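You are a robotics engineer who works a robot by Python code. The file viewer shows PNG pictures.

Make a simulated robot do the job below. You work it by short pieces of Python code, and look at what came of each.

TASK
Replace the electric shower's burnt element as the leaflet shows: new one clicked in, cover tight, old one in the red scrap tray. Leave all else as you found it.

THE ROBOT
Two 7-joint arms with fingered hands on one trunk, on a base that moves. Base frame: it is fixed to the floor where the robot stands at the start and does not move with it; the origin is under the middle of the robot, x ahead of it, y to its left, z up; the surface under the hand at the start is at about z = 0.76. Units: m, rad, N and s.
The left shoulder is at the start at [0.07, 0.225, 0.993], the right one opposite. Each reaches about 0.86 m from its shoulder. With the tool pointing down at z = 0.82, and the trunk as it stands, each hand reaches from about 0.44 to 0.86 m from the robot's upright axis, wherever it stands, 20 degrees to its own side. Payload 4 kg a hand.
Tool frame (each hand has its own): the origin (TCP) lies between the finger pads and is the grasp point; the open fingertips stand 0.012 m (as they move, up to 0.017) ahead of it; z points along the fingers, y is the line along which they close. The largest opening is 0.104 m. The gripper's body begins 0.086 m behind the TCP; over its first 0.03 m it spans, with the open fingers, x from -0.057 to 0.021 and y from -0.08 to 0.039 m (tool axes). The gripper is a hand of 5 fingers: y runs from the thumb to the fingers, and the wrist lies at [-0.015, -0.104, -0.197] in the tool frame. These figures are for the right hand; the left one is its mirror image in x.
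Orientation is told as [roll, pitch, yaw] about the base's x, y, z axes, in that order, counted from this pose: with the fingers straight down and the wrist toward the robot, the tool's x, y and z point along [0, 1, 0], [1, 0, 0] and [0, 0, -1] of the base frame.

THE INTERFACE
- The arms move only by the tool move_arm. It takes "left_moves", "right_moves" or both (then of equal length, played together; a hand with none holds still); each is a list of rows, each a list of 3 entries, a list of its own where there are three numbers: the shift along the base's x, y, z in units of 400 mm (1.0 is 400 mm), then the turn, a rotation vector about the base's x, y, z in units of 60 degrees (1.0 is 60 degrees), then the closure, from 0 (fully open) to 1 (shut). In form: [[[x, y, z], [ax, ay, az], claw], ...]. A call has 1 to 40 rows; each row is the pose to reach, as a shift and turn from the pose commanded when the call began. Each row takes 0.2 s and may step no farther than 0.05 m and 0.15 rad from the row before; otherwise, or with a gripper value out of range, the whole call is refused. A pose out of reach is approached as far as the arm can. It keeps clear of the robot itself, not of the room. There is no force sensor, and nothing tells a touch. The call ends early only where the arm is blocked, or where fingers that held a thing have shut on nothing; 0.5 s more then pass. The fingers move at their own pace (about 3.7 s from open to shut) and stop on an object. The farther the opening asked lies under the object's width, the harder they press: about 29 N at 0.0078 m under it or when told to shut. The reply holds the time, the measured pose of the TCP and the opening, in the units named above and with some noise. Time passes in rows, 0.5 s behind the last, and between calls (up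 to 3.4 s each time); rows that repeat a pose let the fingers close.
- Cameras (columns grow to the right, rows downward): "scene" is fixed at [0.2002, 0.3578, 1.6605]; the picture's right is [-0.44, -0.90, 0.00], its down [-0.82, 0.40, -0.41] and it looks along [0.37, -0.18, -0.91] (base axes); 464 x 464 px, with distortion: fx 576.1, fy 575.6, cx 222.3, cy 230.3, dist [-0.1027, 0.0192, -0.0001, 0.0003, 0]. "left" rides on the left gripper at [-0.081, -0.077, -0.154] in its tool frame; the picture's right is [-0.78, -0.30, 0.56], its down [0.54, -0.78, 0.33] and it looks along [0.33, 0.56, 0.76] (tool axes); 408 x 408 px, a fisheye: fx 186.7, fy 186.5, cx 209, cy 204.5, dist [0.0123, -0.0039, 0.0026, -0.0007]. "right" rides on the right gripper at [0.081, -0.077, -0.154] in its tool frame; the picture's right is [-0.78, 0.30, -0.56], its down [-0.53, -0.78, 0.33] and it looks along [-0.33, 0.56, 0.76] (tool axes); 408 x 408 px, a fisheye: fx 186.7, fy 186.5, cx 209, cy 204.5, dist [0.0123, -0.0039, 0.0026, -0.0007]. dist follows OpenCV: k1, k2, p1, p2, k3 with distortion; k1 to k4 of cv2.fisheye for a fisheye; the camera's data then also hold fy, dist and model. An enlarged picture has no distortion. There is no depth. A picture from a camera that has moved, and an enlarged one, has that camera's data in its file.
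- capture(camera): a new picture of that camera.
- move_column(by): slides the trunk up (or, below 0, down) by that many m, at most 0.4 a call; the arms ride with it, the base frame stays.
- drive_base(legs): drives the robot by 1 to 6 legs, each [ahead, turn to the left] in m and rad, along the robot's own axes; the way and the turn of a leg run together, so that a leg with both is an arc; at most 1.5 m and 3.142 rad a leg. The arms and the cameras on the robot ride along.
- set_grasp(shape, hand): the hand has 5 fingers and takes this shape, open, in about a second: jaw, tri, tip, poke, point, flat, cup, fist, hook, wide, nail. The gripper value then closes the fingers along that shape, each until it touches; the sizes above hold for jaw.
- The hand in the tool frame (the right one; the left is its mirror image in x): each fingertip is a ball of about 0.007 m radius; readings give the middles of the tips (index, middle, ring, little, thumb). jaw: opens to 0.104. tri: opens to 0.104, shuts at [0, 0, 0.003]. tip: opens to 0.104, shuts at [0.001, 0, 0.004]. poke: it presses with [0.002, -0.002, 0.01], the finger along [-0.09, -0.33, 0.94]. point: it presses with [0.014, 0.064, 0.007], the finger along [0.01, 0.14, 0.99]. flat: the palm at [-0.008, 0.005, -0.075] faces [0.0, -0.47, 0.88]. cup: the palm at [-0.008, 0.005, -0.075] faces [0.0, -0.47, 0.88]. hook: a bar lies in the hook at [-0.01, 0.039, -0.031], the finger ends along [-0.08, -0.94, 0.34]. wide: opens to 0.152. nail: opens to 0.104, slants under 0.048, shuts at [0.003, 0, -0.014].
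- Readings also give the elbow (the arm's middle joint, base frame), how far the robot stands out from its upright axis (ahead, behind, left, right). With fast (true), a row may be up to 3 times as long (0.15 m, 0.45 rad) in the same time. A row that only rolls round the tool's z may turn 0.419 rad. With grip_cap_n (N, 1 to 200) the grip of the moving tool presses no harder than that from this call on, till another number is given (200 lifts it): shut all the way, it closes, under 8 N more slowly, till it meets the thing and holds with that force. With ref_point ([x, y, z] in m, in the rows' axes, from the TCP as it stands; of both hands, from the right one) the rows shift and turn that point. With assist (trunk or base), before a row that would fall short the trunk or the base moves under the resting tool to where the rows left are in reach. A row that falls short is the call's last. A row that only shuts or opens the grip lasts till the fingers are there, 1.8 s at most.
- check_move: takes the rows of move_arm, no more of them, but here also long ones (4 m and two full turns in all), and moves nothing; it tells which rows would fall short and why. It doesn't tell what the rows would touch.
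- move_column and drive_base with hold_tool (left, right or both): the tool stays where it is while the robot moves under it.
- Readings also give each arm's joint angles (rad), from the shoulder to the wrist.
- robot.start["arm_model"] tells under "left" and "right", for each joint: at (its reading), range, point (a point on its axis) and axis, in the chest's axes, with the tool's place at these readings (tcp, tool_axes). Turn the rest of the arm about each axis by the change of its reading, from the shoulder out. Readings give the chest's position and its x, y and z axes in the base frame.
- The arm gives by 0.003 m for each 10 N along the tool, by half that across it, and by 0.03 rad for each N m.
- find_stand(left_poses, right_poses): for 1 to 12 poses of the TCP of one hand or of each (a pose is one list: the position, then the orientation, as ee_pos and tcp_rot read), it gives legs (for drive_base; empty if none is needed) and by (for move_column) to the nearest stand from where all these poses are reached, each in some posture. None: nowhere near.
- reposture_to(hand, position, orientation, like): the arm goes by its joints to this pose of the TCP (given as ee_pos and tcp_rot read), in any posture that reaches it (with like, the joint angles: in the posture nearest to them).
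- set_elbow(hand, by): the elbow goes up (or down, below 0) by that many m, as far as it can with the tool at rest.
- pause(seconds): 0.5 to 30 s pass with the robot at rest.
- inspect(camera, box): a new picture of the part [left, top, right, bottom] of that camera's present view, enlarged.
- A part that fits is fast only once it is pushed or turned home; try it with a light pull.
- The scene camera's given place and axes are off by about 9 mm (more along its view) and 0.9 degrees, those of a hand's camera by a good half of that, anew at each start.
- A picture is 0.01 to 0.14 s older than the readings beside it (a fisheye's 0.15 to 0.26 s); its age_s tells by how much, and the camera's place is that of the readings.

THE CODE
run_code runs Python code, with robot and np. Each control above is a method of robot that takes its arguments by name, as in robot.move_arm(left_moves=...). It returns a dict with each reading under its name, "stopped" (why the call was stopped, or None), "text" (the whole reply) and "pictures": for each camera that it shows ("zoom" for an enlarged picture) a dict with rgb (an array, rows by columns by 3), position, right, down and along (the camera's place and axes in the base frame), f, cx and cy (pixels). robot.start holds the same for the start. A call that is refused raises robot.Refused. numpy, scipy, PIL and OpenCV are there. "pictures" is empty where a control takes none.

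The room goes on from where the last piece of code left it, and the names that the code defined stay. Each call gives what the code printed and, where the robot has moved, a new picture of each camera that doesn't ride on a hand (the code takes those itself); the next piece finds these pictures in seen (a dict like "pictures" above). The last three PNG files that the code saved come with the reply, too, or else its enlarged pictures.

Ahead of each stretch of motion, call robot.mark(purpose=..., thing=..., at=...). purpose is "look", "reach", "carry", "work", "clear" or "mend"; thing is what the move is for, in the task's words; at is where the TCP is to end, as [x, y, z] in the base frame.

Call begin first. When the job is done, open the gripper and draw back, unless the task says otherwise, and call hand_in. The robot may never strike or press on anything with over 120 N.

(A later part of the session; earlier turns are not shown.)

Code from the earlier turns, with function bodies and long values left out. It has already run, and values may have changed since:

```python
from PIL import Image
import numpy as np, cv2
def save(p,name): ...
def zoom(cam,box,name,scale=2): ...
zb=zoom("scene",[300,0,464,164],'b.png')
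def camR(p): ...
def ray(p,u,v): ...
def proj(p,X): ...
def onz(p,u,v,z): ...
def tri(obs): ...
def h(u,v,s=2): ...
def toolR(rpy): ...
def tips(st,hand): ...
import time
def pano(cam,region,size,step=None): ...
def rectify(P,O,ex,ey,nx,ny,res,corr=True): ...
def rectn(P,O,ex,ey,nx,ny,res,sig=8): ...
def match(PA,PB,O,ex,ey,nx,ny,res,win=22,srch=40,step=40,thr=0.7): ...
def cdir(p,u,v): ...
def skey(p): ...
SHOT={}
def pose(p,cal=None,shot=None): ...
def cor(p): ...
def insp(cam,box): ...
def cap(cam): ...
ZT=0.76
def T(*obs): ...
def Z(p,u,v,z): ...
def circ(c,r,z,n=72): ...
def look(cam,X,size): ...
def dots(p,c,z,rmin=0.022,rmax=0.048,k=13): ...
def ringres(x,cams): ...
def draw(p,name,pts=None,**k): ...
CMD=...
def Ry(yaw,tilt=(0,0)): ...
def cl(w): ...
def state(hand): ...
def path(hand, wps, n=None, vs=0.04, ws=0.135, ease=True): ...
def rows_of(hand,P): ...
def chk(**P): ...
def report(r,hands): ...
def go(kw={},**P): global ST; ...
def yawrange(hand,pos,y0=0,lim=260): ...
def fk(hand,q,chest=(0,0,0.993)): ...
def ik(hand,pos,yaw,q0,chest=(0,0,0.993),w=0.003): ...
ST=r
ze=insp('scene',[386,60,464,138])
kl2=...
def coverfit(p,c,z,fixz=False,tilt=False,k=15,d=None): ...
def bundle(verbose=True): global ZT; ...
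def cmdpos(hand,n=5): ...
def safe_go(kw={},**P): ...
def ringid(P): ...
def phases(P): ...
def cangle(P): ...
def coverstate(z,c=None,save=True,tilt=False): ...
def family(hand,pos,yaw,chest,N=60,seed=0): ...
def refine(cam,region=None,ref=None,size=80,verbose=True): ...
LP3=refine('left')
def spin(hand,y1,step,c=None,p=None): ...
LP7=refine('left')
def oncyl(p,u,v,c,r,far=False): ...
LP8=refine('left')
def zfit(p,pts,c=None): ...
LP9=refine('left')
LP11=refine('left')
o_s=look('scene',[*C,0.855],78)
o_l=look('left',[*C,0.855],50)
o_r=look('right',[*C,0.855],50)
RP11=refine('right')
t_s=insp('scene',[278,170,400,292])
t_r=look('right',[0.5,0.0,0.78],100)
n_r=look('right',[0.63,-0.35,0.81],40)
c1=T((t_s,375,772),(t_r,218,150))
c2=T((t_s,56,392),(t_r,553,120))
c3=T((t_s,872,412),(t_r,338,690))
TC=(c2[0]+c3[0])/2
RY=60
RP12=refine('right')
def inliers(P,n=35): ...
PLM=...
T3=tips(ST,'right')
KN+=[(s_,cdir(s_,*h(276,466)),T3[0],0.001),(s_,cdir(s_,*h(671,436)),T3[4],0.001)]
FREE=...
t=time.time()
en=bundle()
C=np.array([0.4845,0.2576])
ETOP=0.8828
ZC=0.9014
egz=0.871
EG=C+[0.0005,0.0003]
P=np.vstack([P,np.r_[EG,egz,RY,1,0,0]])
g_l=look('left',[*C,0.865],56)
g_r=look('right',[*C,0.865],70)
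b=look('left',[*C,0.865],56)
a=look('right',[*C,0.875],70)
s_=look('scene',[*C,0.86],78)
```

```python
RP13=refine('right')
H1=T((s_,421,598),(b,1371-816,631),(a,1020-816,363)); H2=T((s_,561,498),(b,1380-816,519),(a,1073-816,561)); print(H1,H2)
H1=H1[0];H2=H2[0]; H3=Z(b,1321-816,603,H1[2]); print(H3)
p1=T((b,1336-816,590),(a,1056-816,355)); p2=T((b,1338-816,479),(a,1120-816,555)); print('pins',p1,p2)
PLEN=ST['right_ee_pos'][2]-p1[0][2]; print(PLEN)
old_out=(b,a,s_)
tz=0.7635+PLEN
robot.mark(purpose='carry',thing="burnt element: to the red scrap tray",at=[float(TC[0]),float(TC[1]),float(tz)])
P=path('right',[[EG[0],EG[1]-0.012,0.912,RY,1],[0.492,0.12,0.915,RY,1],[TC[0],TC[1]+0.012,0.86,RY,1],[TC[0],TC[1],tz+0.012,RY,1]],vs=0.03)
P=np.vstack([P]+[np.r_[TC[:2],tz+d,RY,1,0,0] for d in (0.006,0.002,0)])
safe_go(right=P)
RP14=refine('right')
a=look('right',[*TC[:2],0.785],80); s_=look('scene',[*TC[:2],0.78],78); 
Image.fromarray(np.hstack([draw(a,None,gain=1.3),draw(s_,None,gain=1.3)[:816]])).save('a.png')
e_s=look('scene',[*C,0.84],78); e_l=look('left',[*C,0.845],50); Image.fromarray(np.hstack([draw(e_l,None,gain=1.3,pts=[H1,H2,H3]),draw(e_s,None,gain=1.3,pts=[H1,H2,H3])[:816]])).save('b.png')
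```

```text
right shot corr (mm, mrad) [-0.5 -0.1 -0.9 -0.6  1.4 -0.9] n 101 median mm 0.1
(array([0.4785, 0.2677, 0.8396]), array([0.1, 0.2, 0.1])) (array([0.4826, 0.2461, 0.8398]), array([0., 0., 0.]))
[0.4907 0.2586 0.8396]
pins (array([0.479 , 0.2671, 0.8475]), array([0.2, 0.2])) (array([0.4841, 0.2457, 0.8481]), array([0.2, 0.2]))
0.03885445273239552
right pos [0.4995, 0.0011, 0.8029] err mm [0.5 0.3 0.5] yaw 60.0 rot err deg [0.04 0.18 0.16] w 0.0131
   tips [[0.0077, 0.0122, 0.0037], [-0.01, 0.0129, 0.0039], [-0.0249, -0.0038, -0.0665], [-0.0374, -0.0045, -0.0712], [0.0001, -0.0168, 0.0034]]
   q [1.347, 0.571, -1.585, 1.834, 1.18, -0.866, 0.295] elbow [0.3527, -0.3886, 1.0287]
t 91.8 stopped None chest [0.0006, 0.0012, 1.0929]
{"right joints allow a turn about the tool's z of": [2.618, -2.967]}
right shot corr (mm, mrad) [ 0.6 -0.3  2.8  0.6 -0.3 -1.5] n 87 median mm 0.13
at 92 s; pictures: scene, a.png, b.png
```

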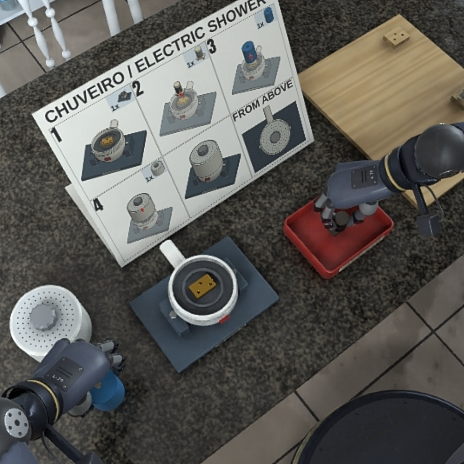

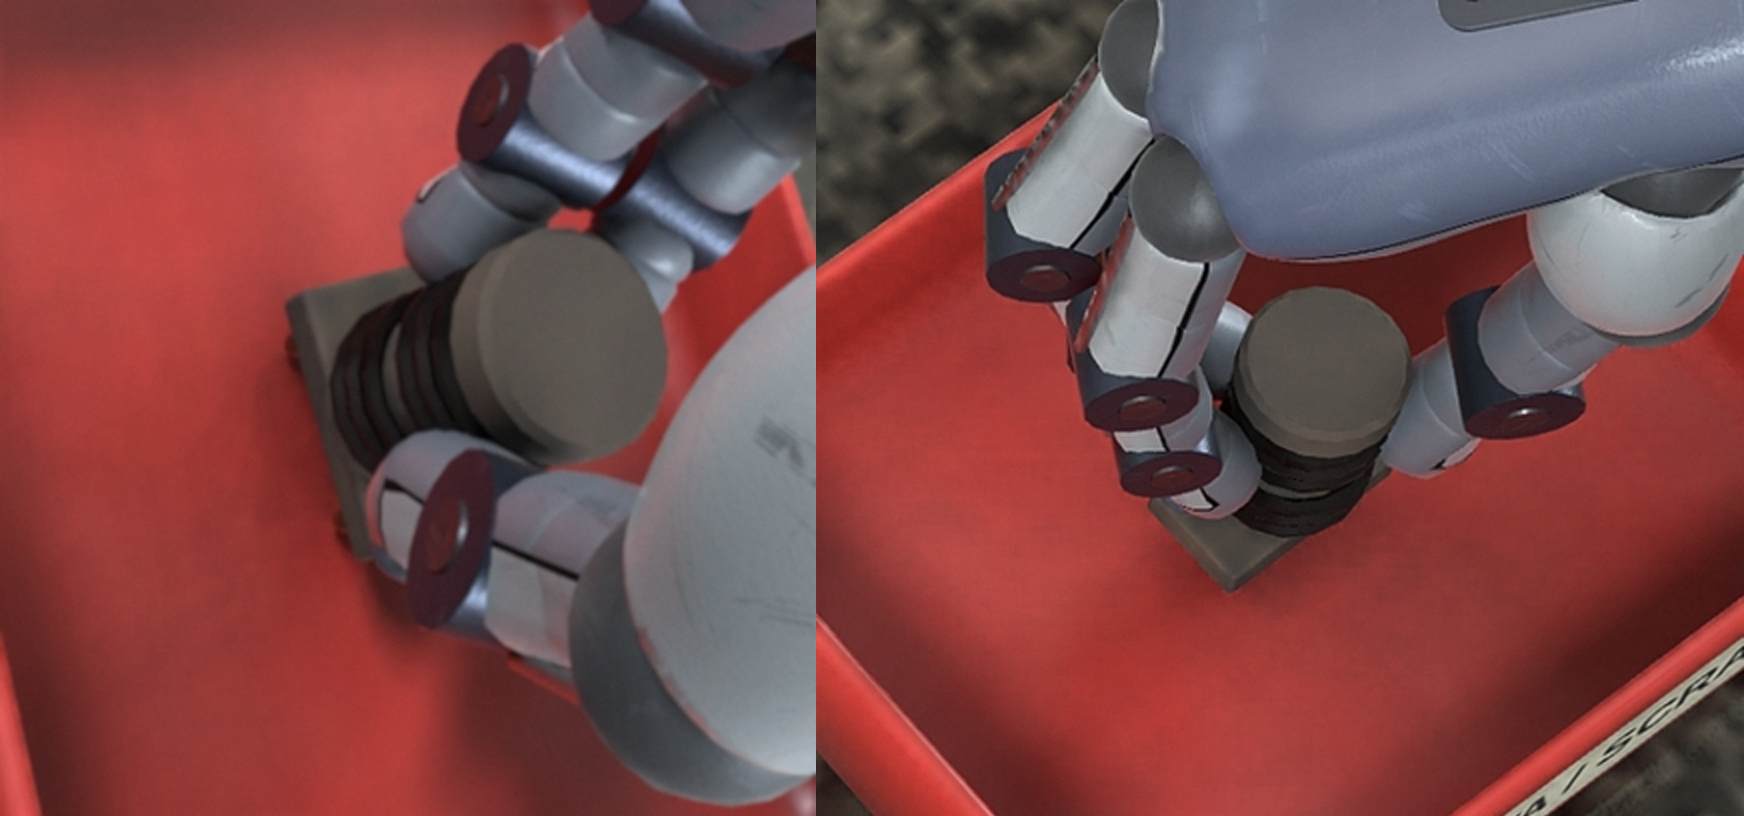

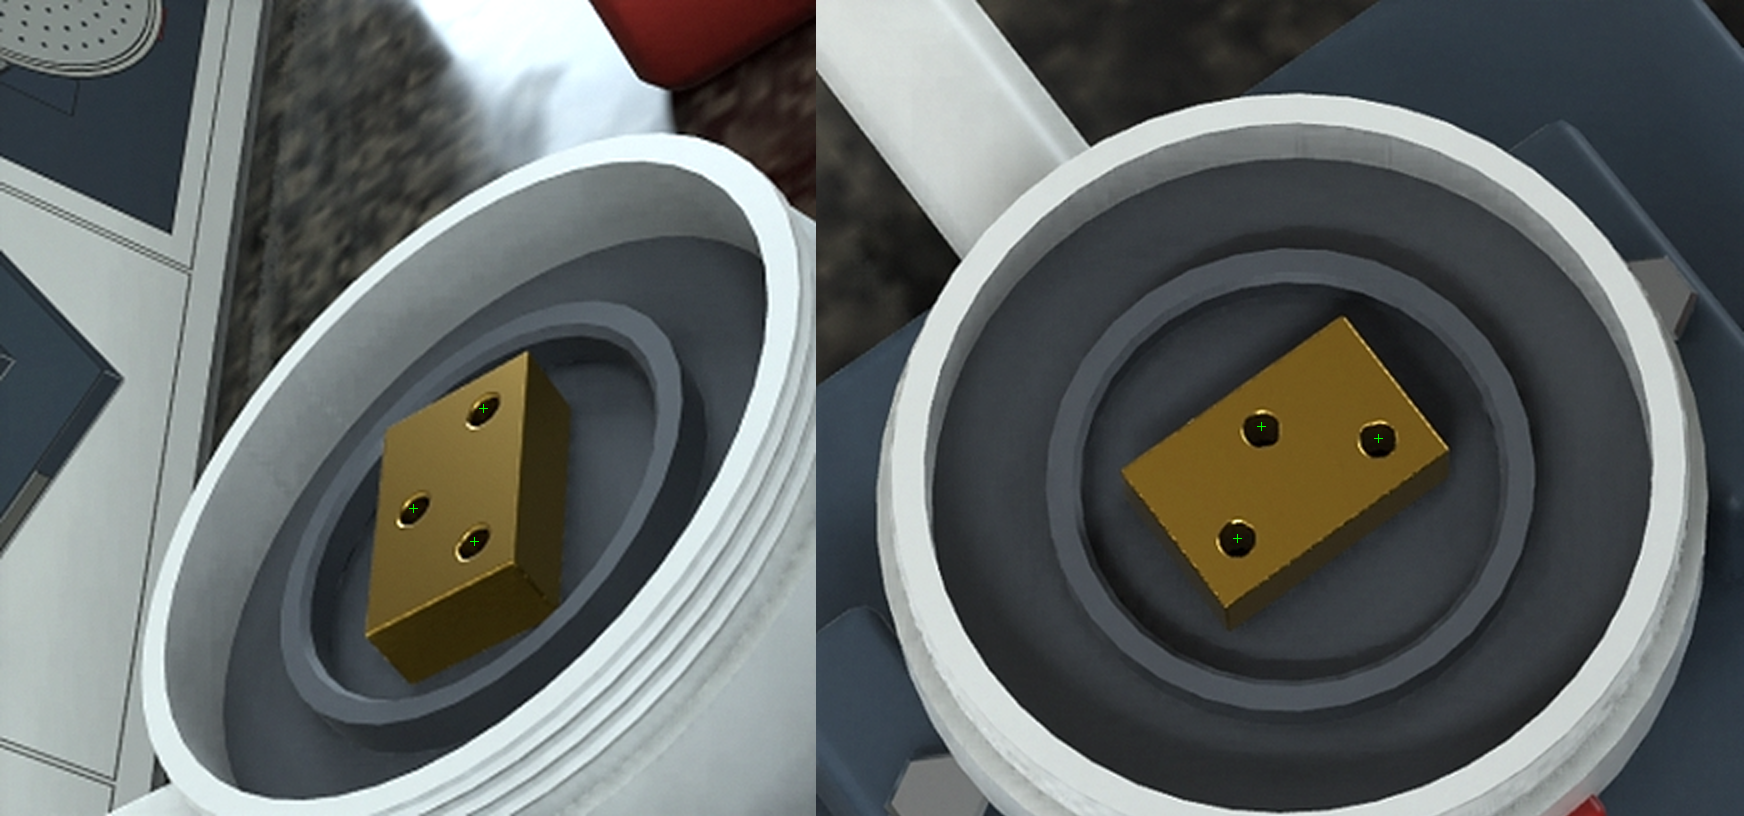

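```python
X=T((a,573,340),(s_,1324-816,357)); print('old top',X,'pins z',X[0][2]-0.051)
print('block far-left top',T((ze,777,421),(n_r,316,228)),'bottom',T((ze,752,466),(n_r,280,203)),'near-left bottom',T((ze,900,593),(n_r,201,301)))
print('base far-left top',T((ze,845,422),(n_r,321,291)))
zb_=T((ze,777,421),(n_r,316,228))[0][2]
NEW=Z(n_r,452,492,zb_+0.0435); print('new top',NEW)
b1=Z(n_r,316,228,zb_);b2=Z(n_r,231,327,zb_);b3=Z(n_r,288,536,zb_); print(b1,b2,b3,(b1+b3)/2,np.degrees(np.arctan2(*(b1-b2)[[1,0]])))
P=path('right',[[TC[0],TC[1],0.84,RY,cl(0.046)],[0.55,-0.15,0.89,RY,cl(0.046)],[NEW[0]-0.005,NEW[1]+0.015,0.885,RY,cl(0.046)],[NEW[0],NEW[1],0.856,RY,cl(0.046)],[NEW[0],NEW[1],0.82,RY,cl(0.046)]],vs=0.032); chk(right=P)
print(ik('right',np.r_[NEW[:2],0.82],RY,np.array(ST['right_joint angles']),(0,0,1.093)))
```

```text
old top (array([0.4999, 0.0002, 0.815 ]), array([0.2, 0.2])) pins z 0.7639885237273087
block far-left top (array([ 0.6399, -0.342 ,  0.7838]), array([0.1, 0.1])) bottom (array([ 0.6397, -0.3415,  0.7722]), array([0.2, 0.2])) near-left bottom (array([ 0.6062, -0.3464,  0.7742]), array([0.1, 0.1]))
base far-left top (array([ 0.6321, -0.3482,  0.7897]), array([0.8, 0.8]))
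new top [ 0.6268 -0.3666  0.8273]
[ 0.64   -0.3421  0.7838] [ 0.6064 -0.3474  0.7838] [ 0.6139 -0.3894  0.7838] [ 0.6269 -0.3657  0.7838] 8.944197970409153
every row is in reach
(array([ 1.2046,  0.9031, -1.1452,  1.0408,  1.863 , -1.2167, -1.0585]), np.float64(0.0001458388055373032))
at 92 s; pictures: scene
```

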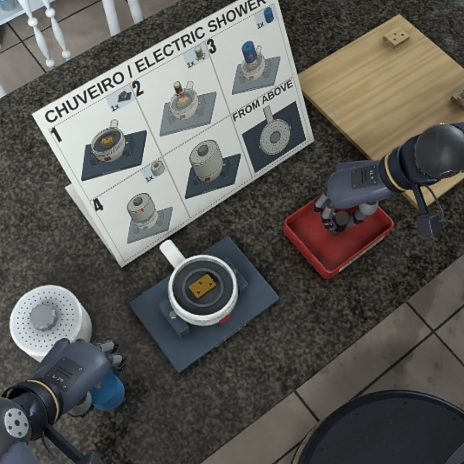

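```python
robot.mark(purpose='clear',thing="burnt element in the scrap tray",at=[float(TC[0]),float(TC[1]),float(tz-0.0016)])
safe_go(right=np.array([np.r_[TC[:2],tz-0.0016,RY,1,0,0],np.r_[TC[:2],tz-0.0016,RY,cl(0.046),0,0]]))
NG=np.array([0.6265,-0.3662])
robot.mark(purpose='reach',thing="new element",at=[float(NG[0]),float(NG[1]),0.816])
P=path('right',[[TC[0],TC[1],0.836,RY,cl(0.046)],[0.55,-0.15,0.885,RY,cl(0.046)],[NG[0]-0.005,NG[1]+0.015,0.878,RY,cl(0.046)],[*NG,0.847,RY,cl(0.046)]],vs=0.03)
safe_go(right=P)
RP15=refine('right')
n2=look('right',[*NG,0.81],90); draw(n2,'a.png',tips(ST,'right'),lines=[circ(NG,0.012,0.8275)]); draw(cap('right'),'b.png')
n2s=insp('scene',[386,60,464,138]); draw(n2s,'c.png',scale=1)
```

```text
right pos [0.4998, 0.0015, 0.8006] err mm [ 0.8  0.7 -0.2] yaw 60.0 rot err deg [0.04 0.18 0.16] w 0.0463
   tips [[0.0087, 0.0317, 0.0037], [-0.0086, 0.0301, 0.0042], [-0.0244, -0.0076, -0.0563], [-0.0355, -0.0093, -0.0618], [0.0, -0.031, 0.0032]]
   q [1.344, 0.571, -1.585, 1.833, 1.176, -0.864, 0.295] elbow [0.3504, -0.3858, 1.0287]
t 93.7 stopped None chest [0.0006, 0.0012, 1.0928]
{"right joints allow a turn about the tool's z of": [2.618, -2.967]}
right pos [0.6259, -0.366, 0.8462] err mm [-0.6  0.2 -0.8] yaw 60.0 rot err deg [0.09 0.28 0.1 ] w 0.0463
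   tips [[0.0087, 0.0317, 0.0037], [-0.0086, 0.0301, 0.0042], [-0.0254, -0.007, -0.0551], [-0.0361, -0.0084, -0.062], [0.0, -0.031, 0.0032]]
   q [1.339, 0.935, -1.316, 1.061, 1.969, -1.204, -1.047] elbow [0.2791, -0.4773, 1.05]
t 97.7 stopped None chest [0.0007, 0.0011, 1.093]
{"right joints allow a turn about the tool's z of": [3.491, -0.698]}
right shot corr (mm, mrad) [ 0.   1.1  3.8  3.7  0.8 -0.9] n 54 median mm 0.14
at 98 s; pictures: scene, a.png, b.png, c.png
```

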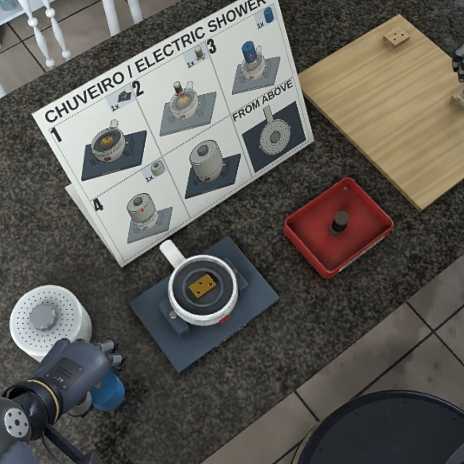

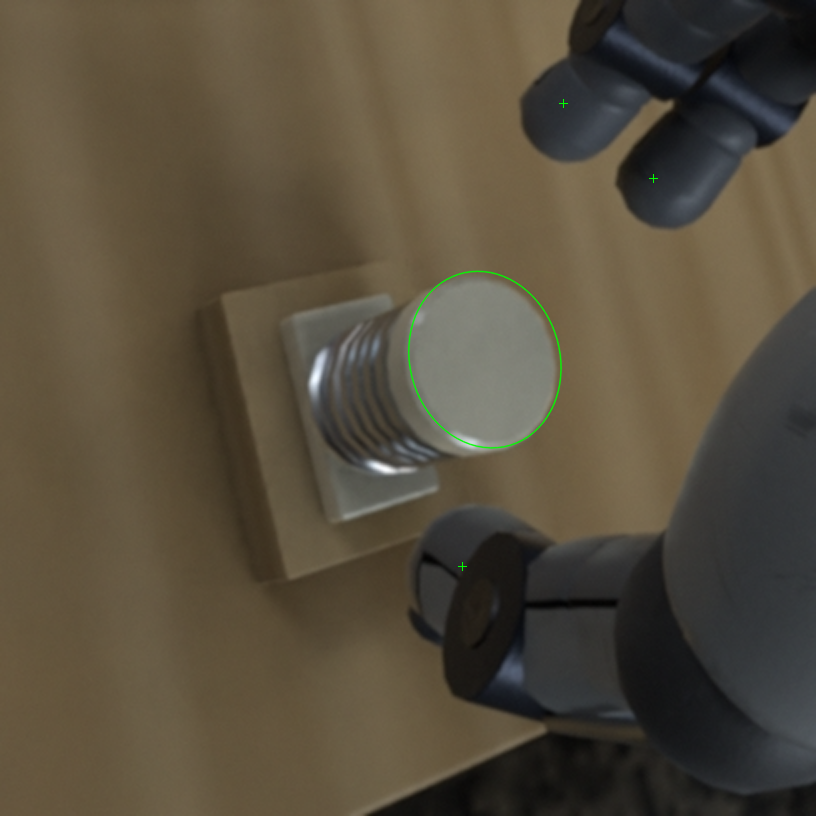

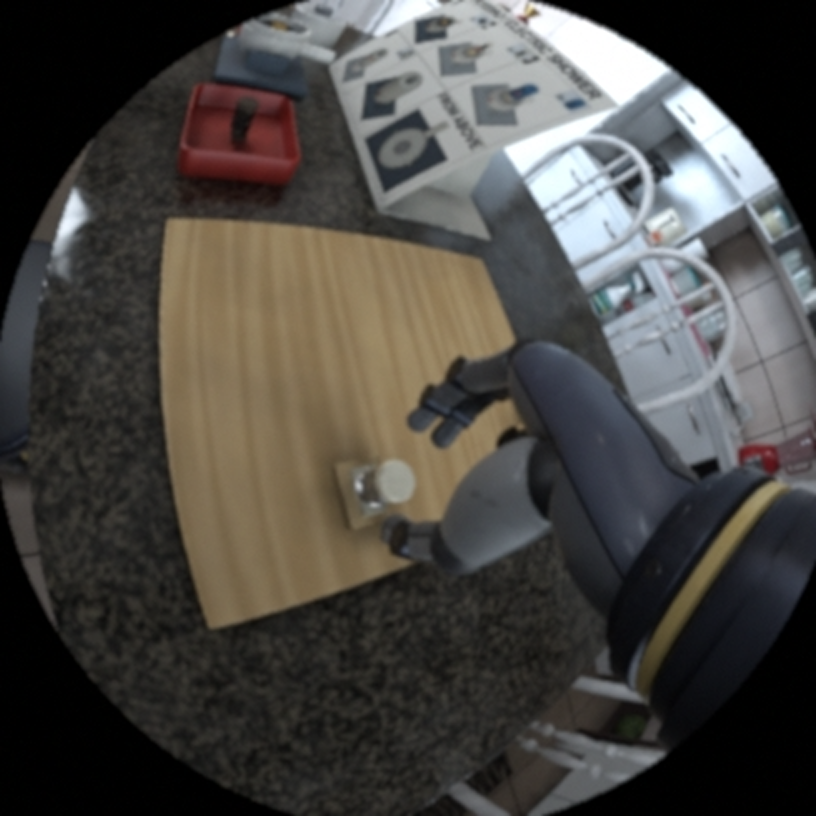

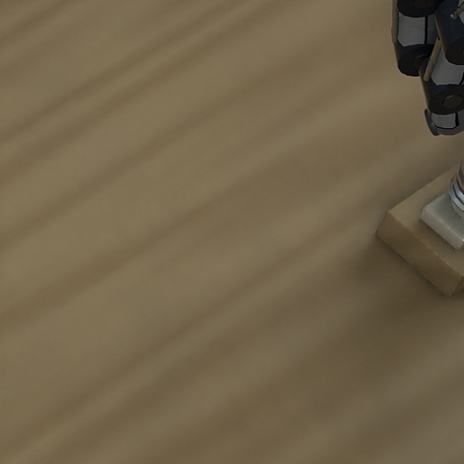

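```python
NT=T((n2,484,362),(n_r,452,492)); print('top',NT)
print('block nl',T((n2,222,294),(n_r,231,327)),'nr',T((n2,286,579),(n_r,288,536)))
zb2=NT[0][2]-0.0375
B=np.array([Z(n2,u,v,zb2) for u,v in ((283,319),(389,295),(439,490),(334,523))]); print(B,B.mean(0)-NT[0])
v=(B[0]+B[1]-B[2]-B[3])/2; print('yaw',np.degrees(np.arctan2(-v[0],v[1])),np.linalg.norm(v),np.linalg.norm((B[1]+B[2]-B[0]-B[3])/2))
true_tcp=np.array(ST['right_ee_pos'])+SHOT[n2['_k']][:3]; print(true_tcp)
tgt=CMD['right']['p']+(NT[0]+[0,0,-0.0105]-true_tcp); print(tgt)
```

```text
top (array([ 0.6265, -0.3666,  0.8273]), array([0.3, 0.3]))
block nl (array([ 0.607 , -0.3478,  0.7833]), array([0.1, 0.1])) nr (array([ 0.615 , -0.3907,  0.7824]), array([0.1, 0.1]))
[[ 0.614  -0.3531  0.7898]
 [ 0.6326 -0.3496  0.7898]
 [ 0.6382 -0.3806  0.7898]
 [ 0.6199 -0.3839  0.7898]] [-0.0003 -0.0001 -0.0375]
yaw 10.447521114541923 0.031402358473089205 0.018757819101719097
[ 0.6259 -0.3649  0.85  ]
[ 0.6271 -0.368   0.8138]
at 98 s; pictures: none, as the robot has not moved
```

```python
oh=KN[-3][0]
def elem_lines(top,yaw,off=0.001,wx=0.009,wy=0.0155):
    u=np.array([np.cos(np.radians(yaw)),np.sin(np.radians(yaw)),0]); w=np.array([-u[1],u[0],0]); L=[circ(top,0.012,top[2]-0.001)]
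    for dz in (0.0375,0.0435):
        c=np.array(top)+off*u-[0,0,dz]; L.append(np.array([c+a_*wx*u+b_*wy*w for a_,b_ in ((1,1),(1,-1),(-1,-1),(-1,1),(1,1))]))
    return L
def topview(p,c,yaw,half=0.03,res=0.00008,gain=1.3):
    u=np.array([np.cos(np.radians(yaw)),np.sin(np.radians(yaw)),0]); w=np.array([-u[1],u[0],0]); n=int(2*half/res)
    im=rectify([p],np.array(c)-half*u+half*w,u,-w,n,n,res); im=np.clip(im*gain,0,255).astype(np.uint8).copy()
    for k in range(-25,26):
        x=int(round(n/2+k*0.001/res)); l=14 if k%5==0 else 6
        for y in (int(n/2-0.018/res),int(n/2+0.018/res)): cv2.line(im,(x,y-l),(x,y+l),(0,255,0) if k else (255,0,0),1)
    return im
n3=look('right',[*NG,0.80],62)
Image.fromarray(np.hstack([topview(oh,[*C,ETOP-0.0375],10.8,gain=1.8),topview(n3,NT[0]-[0,0,0.0375],10.6)])).save('a.png')
Image.fromarray(np.hstack([topview(o_s,[*C,ETOP-0.0375],10.8,gain=1.8),topview(ze,NT[0]-[0,0,0.0375],10.6)])).save('b.png')
Image.fromarray(np.hstack([topview(zb,Z(zb,540,215,0.7835),10.8,gain=1.3),topview(n3,NT[0]-[0,0,0.0435],10.6)])).save('c.png')
```

```text
at 98 s; pictures: a.png, b.png, c.png
```

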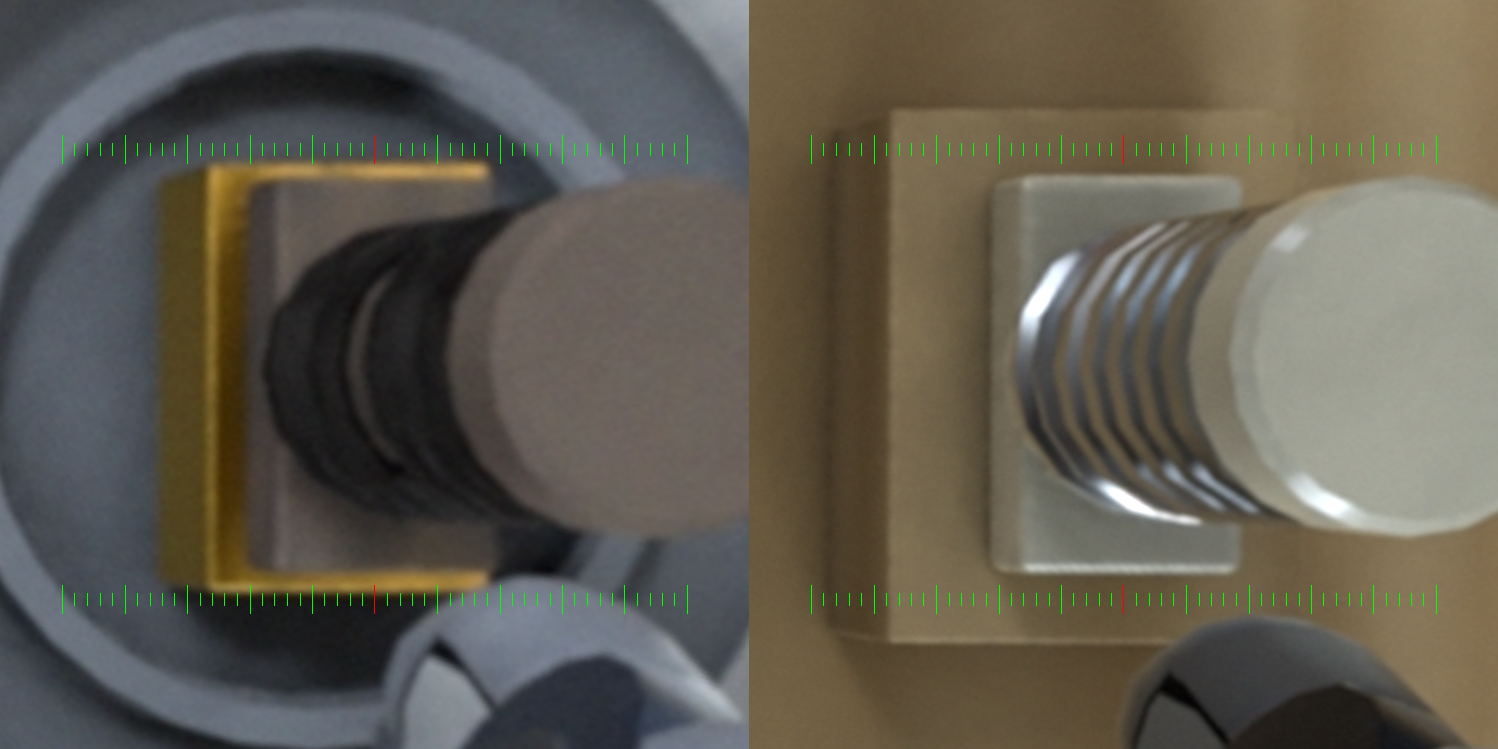

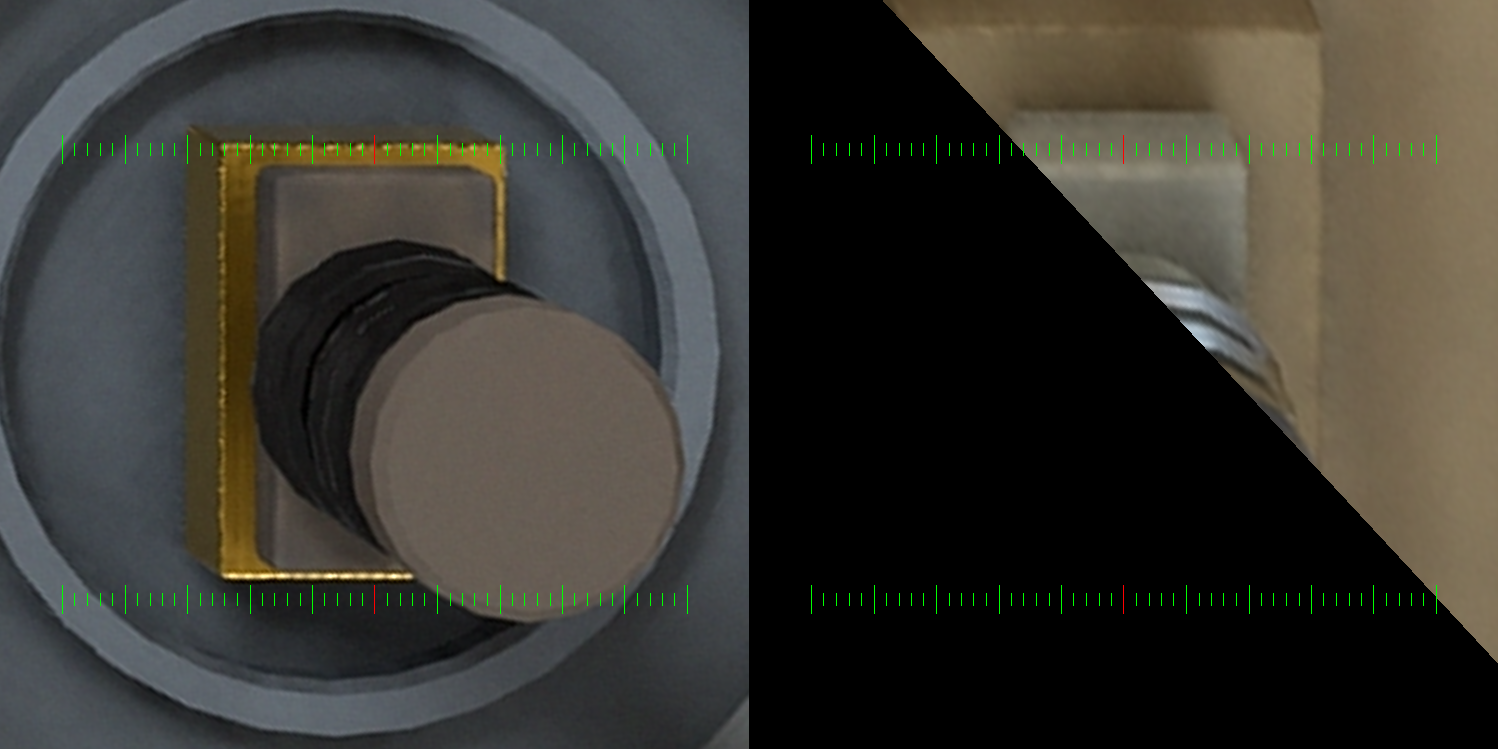

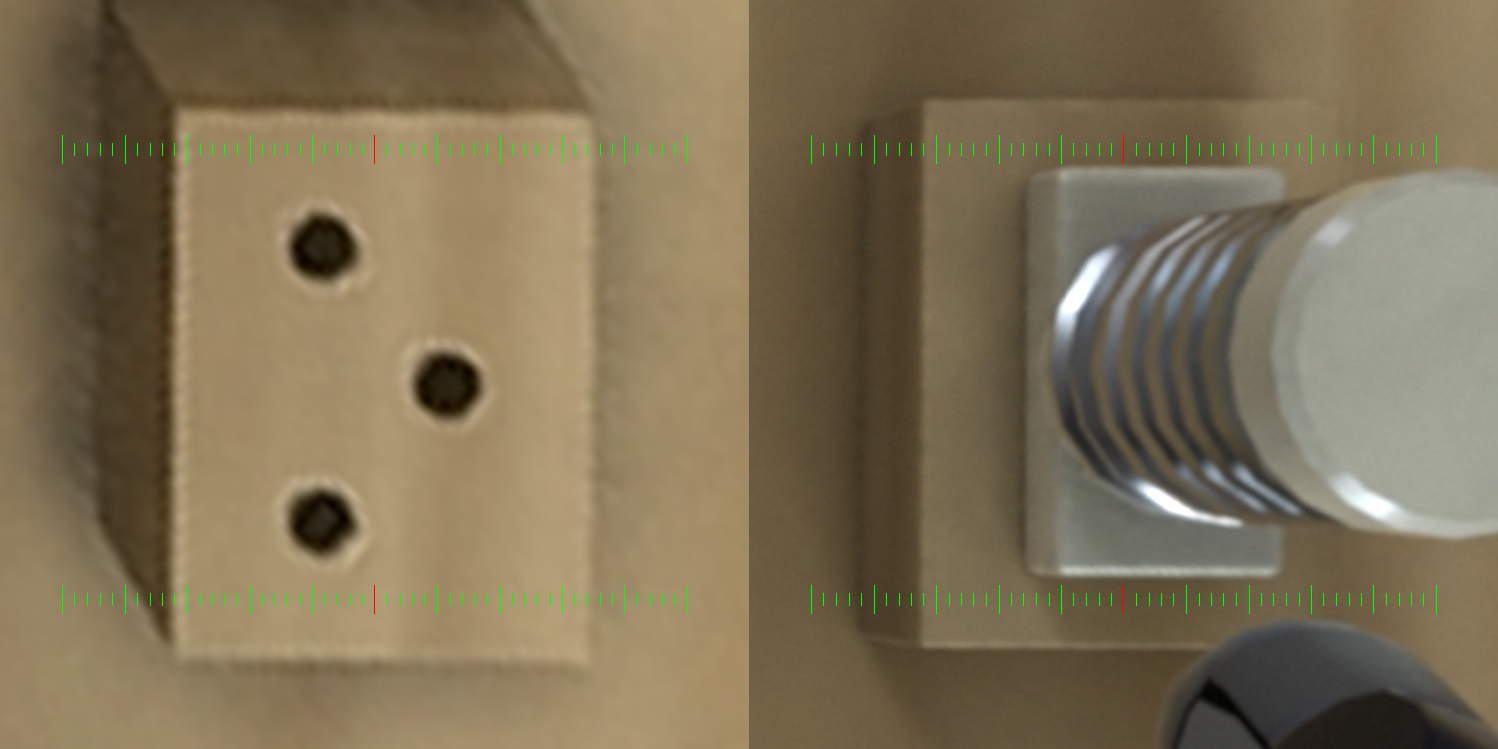

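```python
NG2=np.array([0.6269,-0.3676]); ngz=0.8138
robot.mark(purpose='reach',thing="new element",at=[float(NG2[0]),float(NG2[1]),ngz])
P=path('right',[[*NG2,ngz,RY,cl(0.038)]],vs=0.011); P=np.vstack([P,np.r_[NG2,ngz,RY,1,0,0]])
safe_go(dict(grip_cap_n=20),right=P)
n4=look('right',[*NG,0.805],70)
robot.mark(purpose='carry',thing="new element: to the shower's socket",at=[float(C[0]),float(C[1]),0.871])
safe_go(right=np.array([np.r_[NG2,ngz+d,RY,1,0,0] for d in (0.002,0.005,0.009,0.014,0.022)]))
n5=look('right',[*NG,0.82],70); n5s=insp('scene',[386,50,464,128])
Image.fromarray(np.hstack([draw(n4,None,gain=1.2),draw(n5,None,gain=1.2)])).save('a.png'); draw(n5s,'b.png',scale=1)
```

```text
right pos [0.6264, -0.3678, 0.813] err mm [-0.5 -0.2 -0.8] yaw 60.0 rot err deg [0.01 0.13 0.1 ] w 0.0137
   tips [[0.009, 0.0151, 0.0047], [-0.0091, 0.0133, 0.0039], [-0.0246, -0.0072, -0.0603], [-0.0353, -0.0076, -0.066], [0.0011, -0.0154, 0.0034]]
   q [1.295, 0.918, -1.342, 1.028, 1.993, -1.15, -1.1] elbow [0.2785, -0.4764, 1.0393]
t 100.4 stopped None chest [0.0005, 0.0011, 1.0928]
{"right joints allow a turn about the tool's z of": [3.491, -0.524]}
right pos [0.6264, -0.3682, 0.8352] err mm [-0.5 -0.6 -0.6] yaw 60.0 rot err deg [0.01 0.13 0.1 ] w 0.0137
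   tips [[0.009, 0.0151, 0.0047], [-0.0091, 0.0133, 0.0039], [-0.0255, -0.0045, -0.066], [-0.0368, -0.0066, -0.0718], [0.0011, -0.0154, 0.0034]]
   q [1.33, 0.929, -1.332, 1.044, 1.979, -1.185, -1.068] elbow [0.2779, -0.4773, 1.0477]
t 101.9 stopped None chest [0.0006, 0.001, 1.0928]
{"right joints allow a turn about the tool's z of": [3.491, -0.698]}
at 102 s; pictures: scene, a.png, b.png
```

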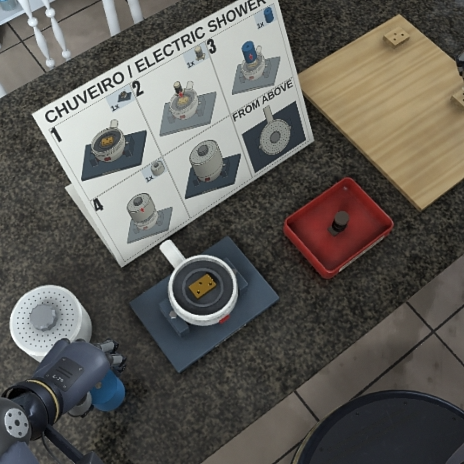

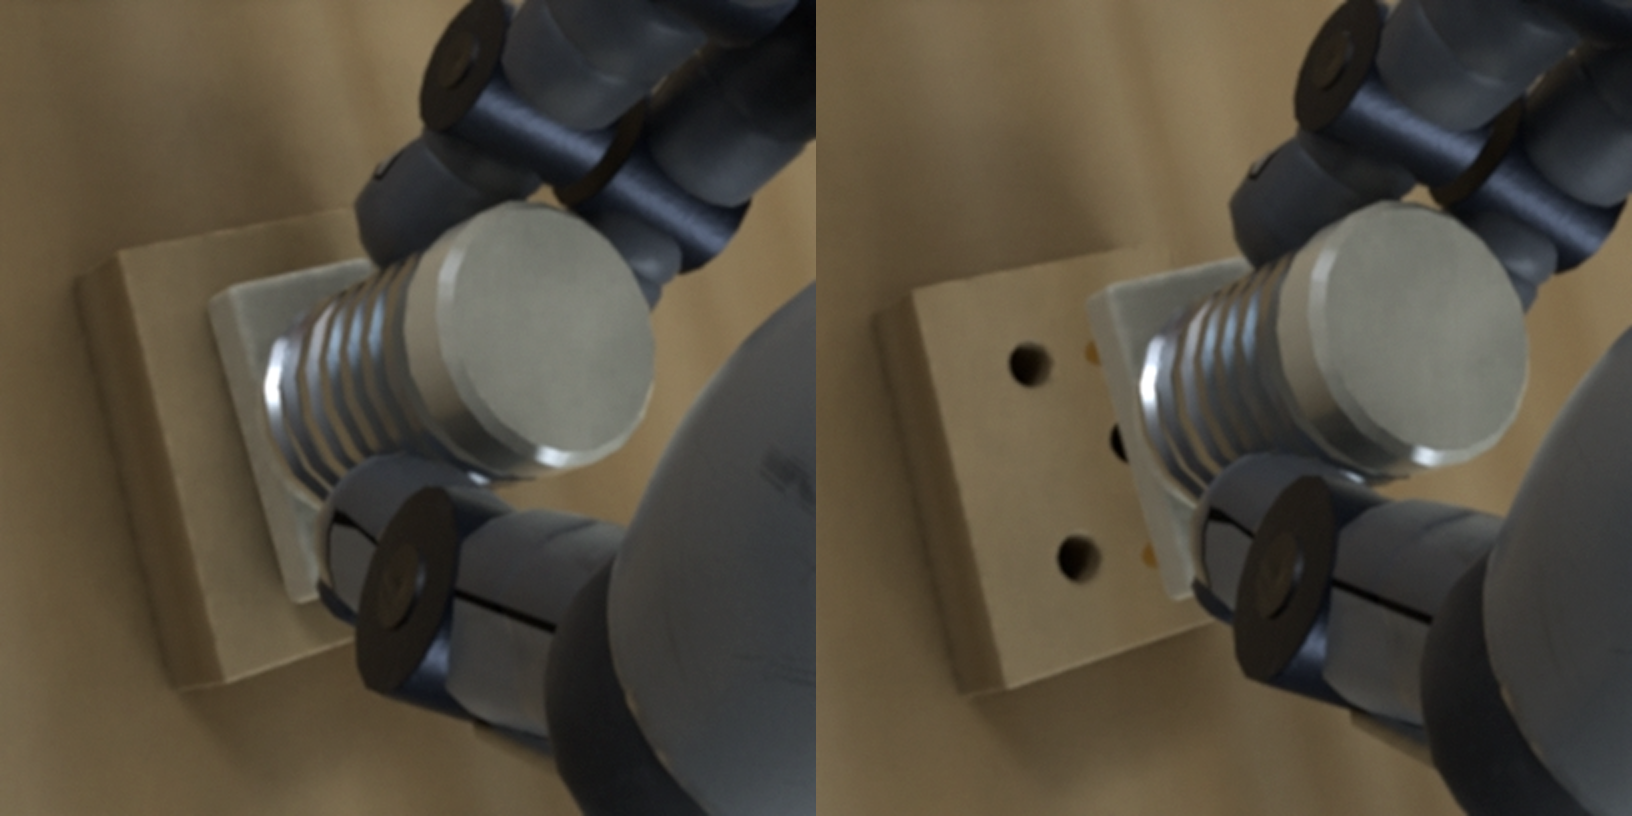

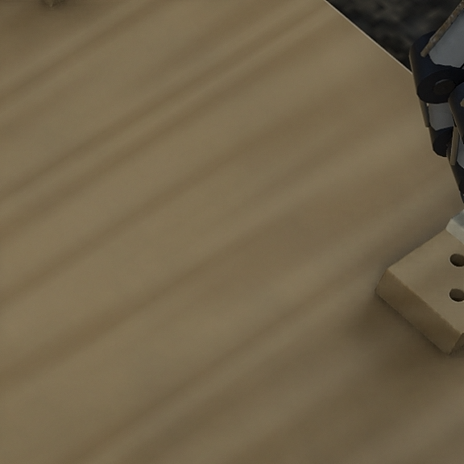

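```python
P=path('right',[[NG2[0]-0.012,NG2[1]+0.03,0.875,RY,1],[0.525,-0.02,0.925,RY,1],[C[0]+0.001,C[1]-0.018,0.922,RY,1],[*C,0.895,RY,1]],vs=0.033)
P=np.vstack([P,np.r_[C,0.888,RY,1,0,0],np.r_[C,0.8835,RY,1,0,0]])
robot.mark(purpose='carry',thing="new element: to the shower's socket",at=[float(C[0]),float(C[1]),0.871])
safe_go(right=P)
RP16=refine('right'); LP16=refine('left')
def sockviews():
    b=look('left',[*C,0.86],56); a=look('right',[*C,0.868],70); s=look('scene',[*C,0.86],78); b2=look('left',[*C,0.845],34)
    Image.fromarray(np.hstack([draw(b,None,gain=1.2),draw(b2,None,gain=1.2)])).save('a.png'); draw(a,'b.png',gain=1.2); draw(s,'c.png',gain=1.2)
    return b,b2,a,s
b,b2,a,s_=sockviews()
```

```text
right pos [0.4855, 0.2575, 0.8839] err mm [ 1.  -0.1  0.4] yaw 60.0 rot err deg [0.01 0.13 0.1 ] w 0.0131
   tips [[0.01, 0.0134, 0.0038], [-0.0077, 0.0135, 0.004], [-0.0255, -0.0045, -0.066], [-0.0368, -0.0066, -0.0718], [0.0017, -0.0158, 0.0032]]
   q [1.553, -0.18, -1.583, 1.278, 1.265, -0.974, 0.503] elbow [0.3908, -0.1457, 1.0848]
t 106.8 stopped None chest [0.0011, 0.0001, 1.0926]
{"right joints allow a turn about the tool's z of": [0.698, -0.873]}
right shot corr (mm, mrad) [-1.2  0.   3.  -1.4  0.6 -1. ] n 100 median mm 0.1
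left shot corr (mm, mrad) [ 0.2 -0.  -0.   1.  -0.9 -2.8] n 49 median mm 0.1
at 107 s; pictures: scene, a.png, b.png, c.png
```

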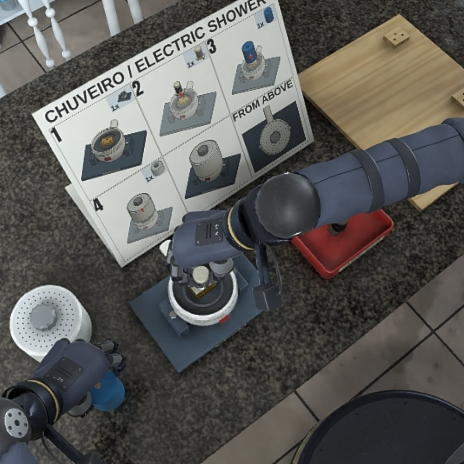

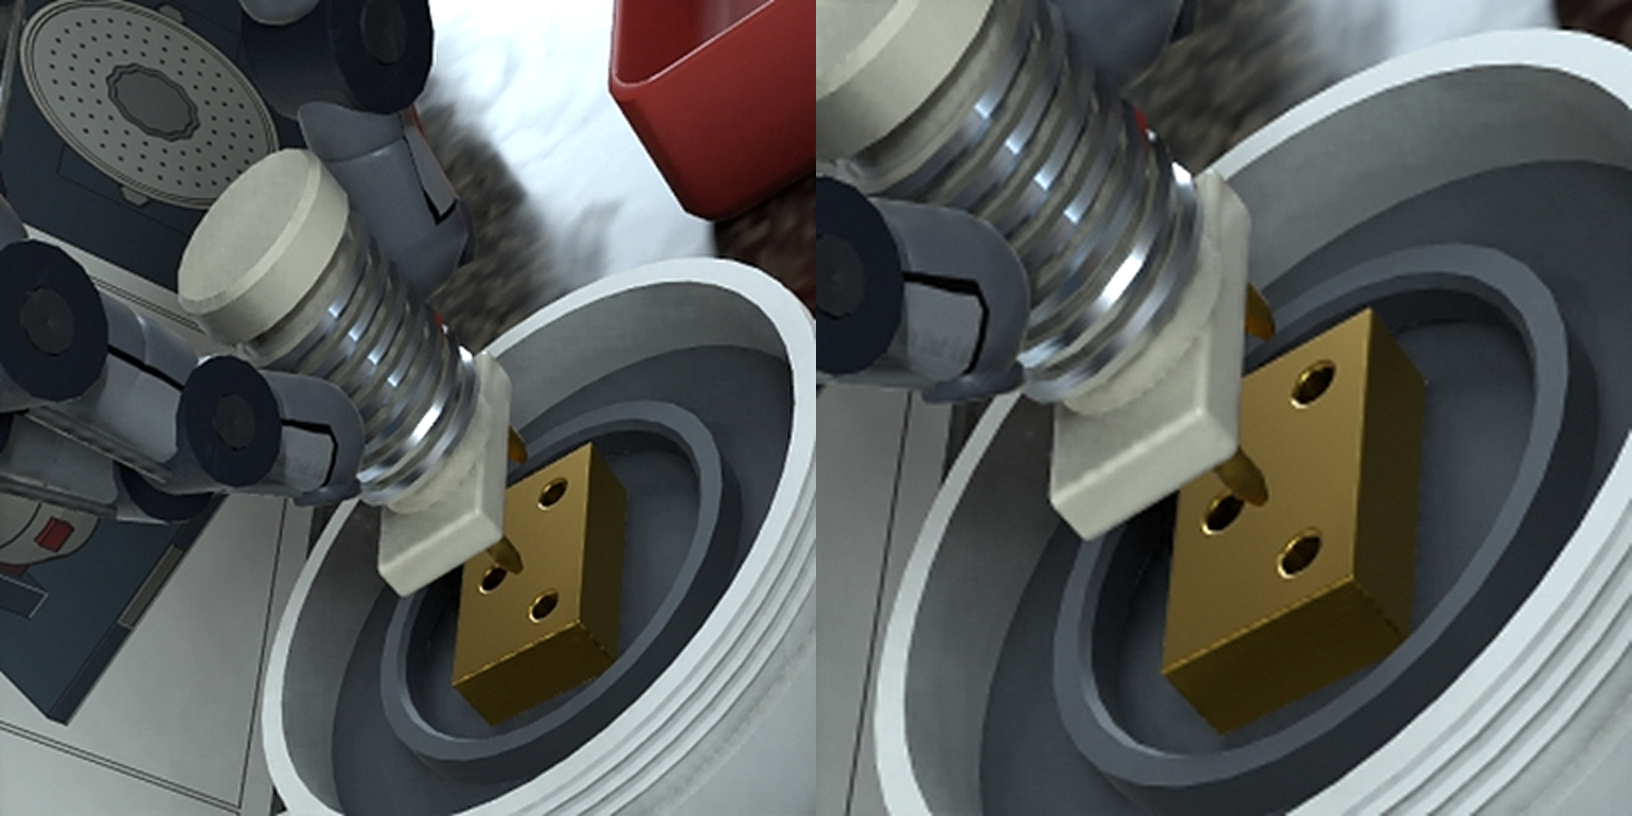

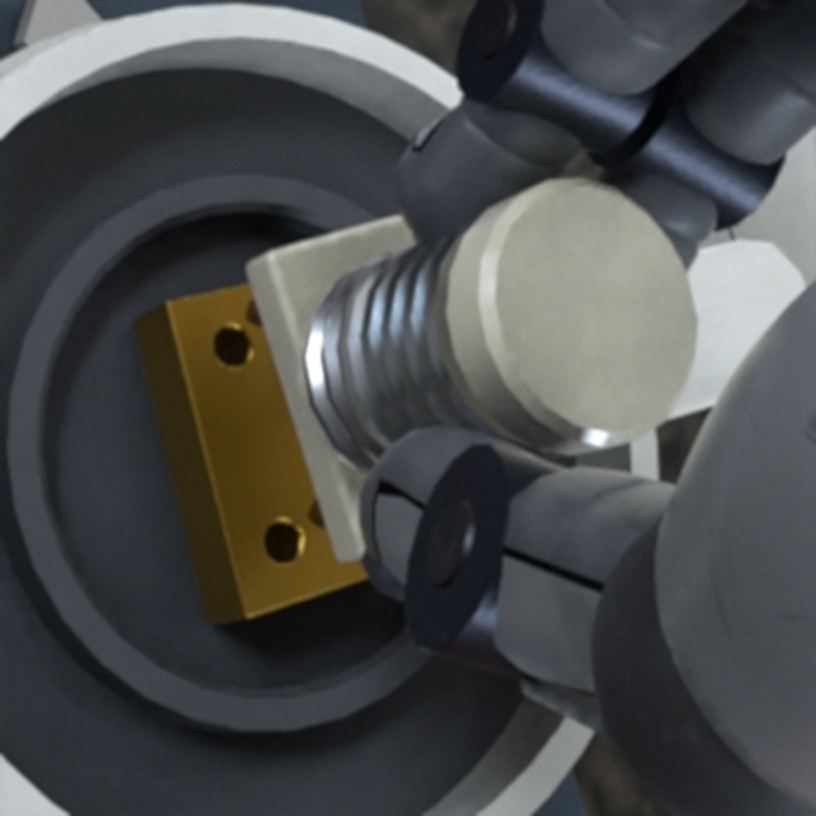

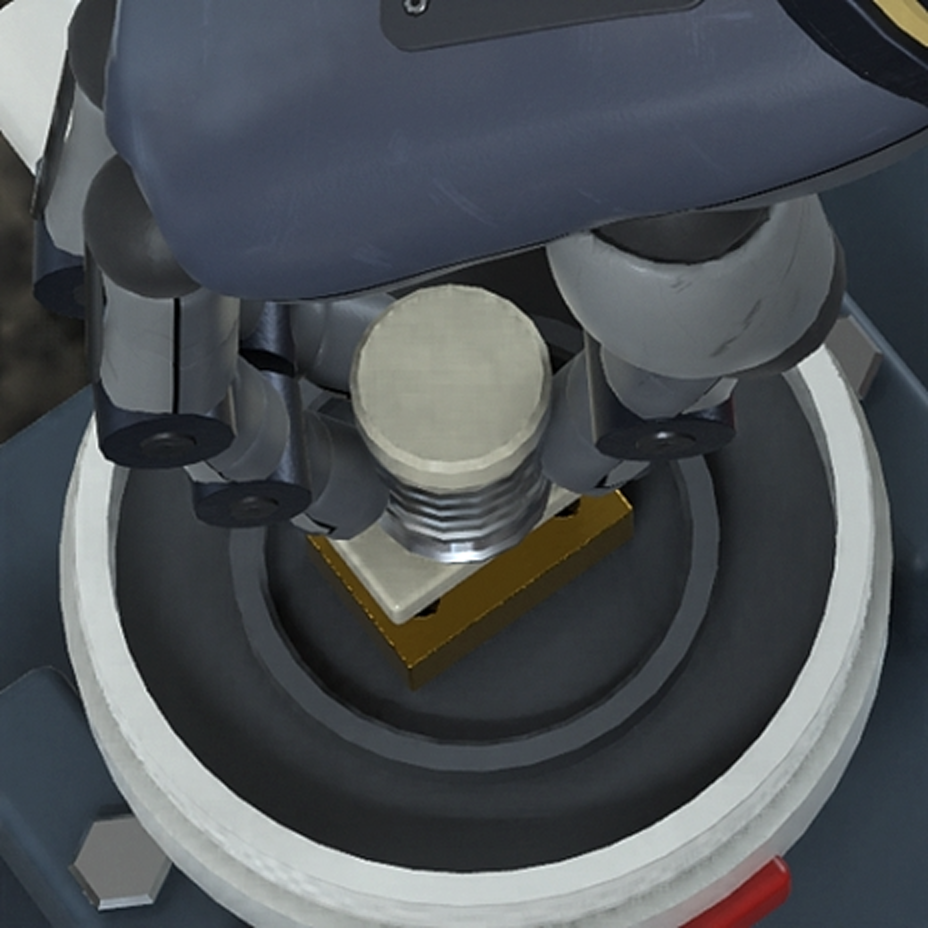

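```python
h1=T((b2,1300-816,553),(a,235,345)); h2=T((b2,1314-816,383),(a,286,539)); print('holes',h1,h2,H1,H2)
p1=T((b2,1259-816,498),(a,254,315)); p2=T((b2,1266-816,332),(a,317,514)); print('pins',p1,p2)
tp=T((b,250,233),(a,588,309),(s_,451,379)); print('top',tp,tp[0][:2]-C)
cn=T((b2,1201-816,409),(a,269,254),(s_,395,611)); print('corner',cn,'old seated',T((o_s,409,615),(o_l,516,586)))
d1=h1[0]-p1[0]; d2=h2[0]-p2[0]; print(d1*1000,d2*1000)
ang=lambda v:np.degrees(np.arctan2(-v[0],v[1])); print(ang(h1[0]-h2[0]),ang(p1[0]-p2[0]))
Image.fromarray(np.hstack([topview(a,[*C,cn[0][2]],10.8,gain=1.1),topview(s_,[*C,cn[0][2]],10.8,gain=1.1)])).save('a.png')
```

```text
holes (array([0.4787, 0.2676, 0.8394]), array([0.2, 0.2])) (array([0.4827, 0.2461, 0.8396]), array([0.3, 0.3])) [0.4785 0.2677 0.8396] [0.4826 0.2461 0.8398]
pins (array([0.4769, 0.2692, 0.848 ]), array([0.3, 0.3])) (array([0.4822, 0.2477, 0.8479]), array([0.5, 0.5]))
top (array([0.4828, 0.2593, 0.8989]), array([0.4, 1. , 1. ])) [-0.0017  0.0017]
corner (array([0.4716, 0.2732, 0.8617]), array([0.1, 0.8, 0.7])) old seated (array([0.4745, 0.2712, 0.8438]), array([0.4, 0.4]))
[ 1.8587 -1.615  -8.5921] [ 0.5153 -1.6333 -8.2455]
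10.453525957921443 13.882785767818024
at 107 s; pictures: a.png
```

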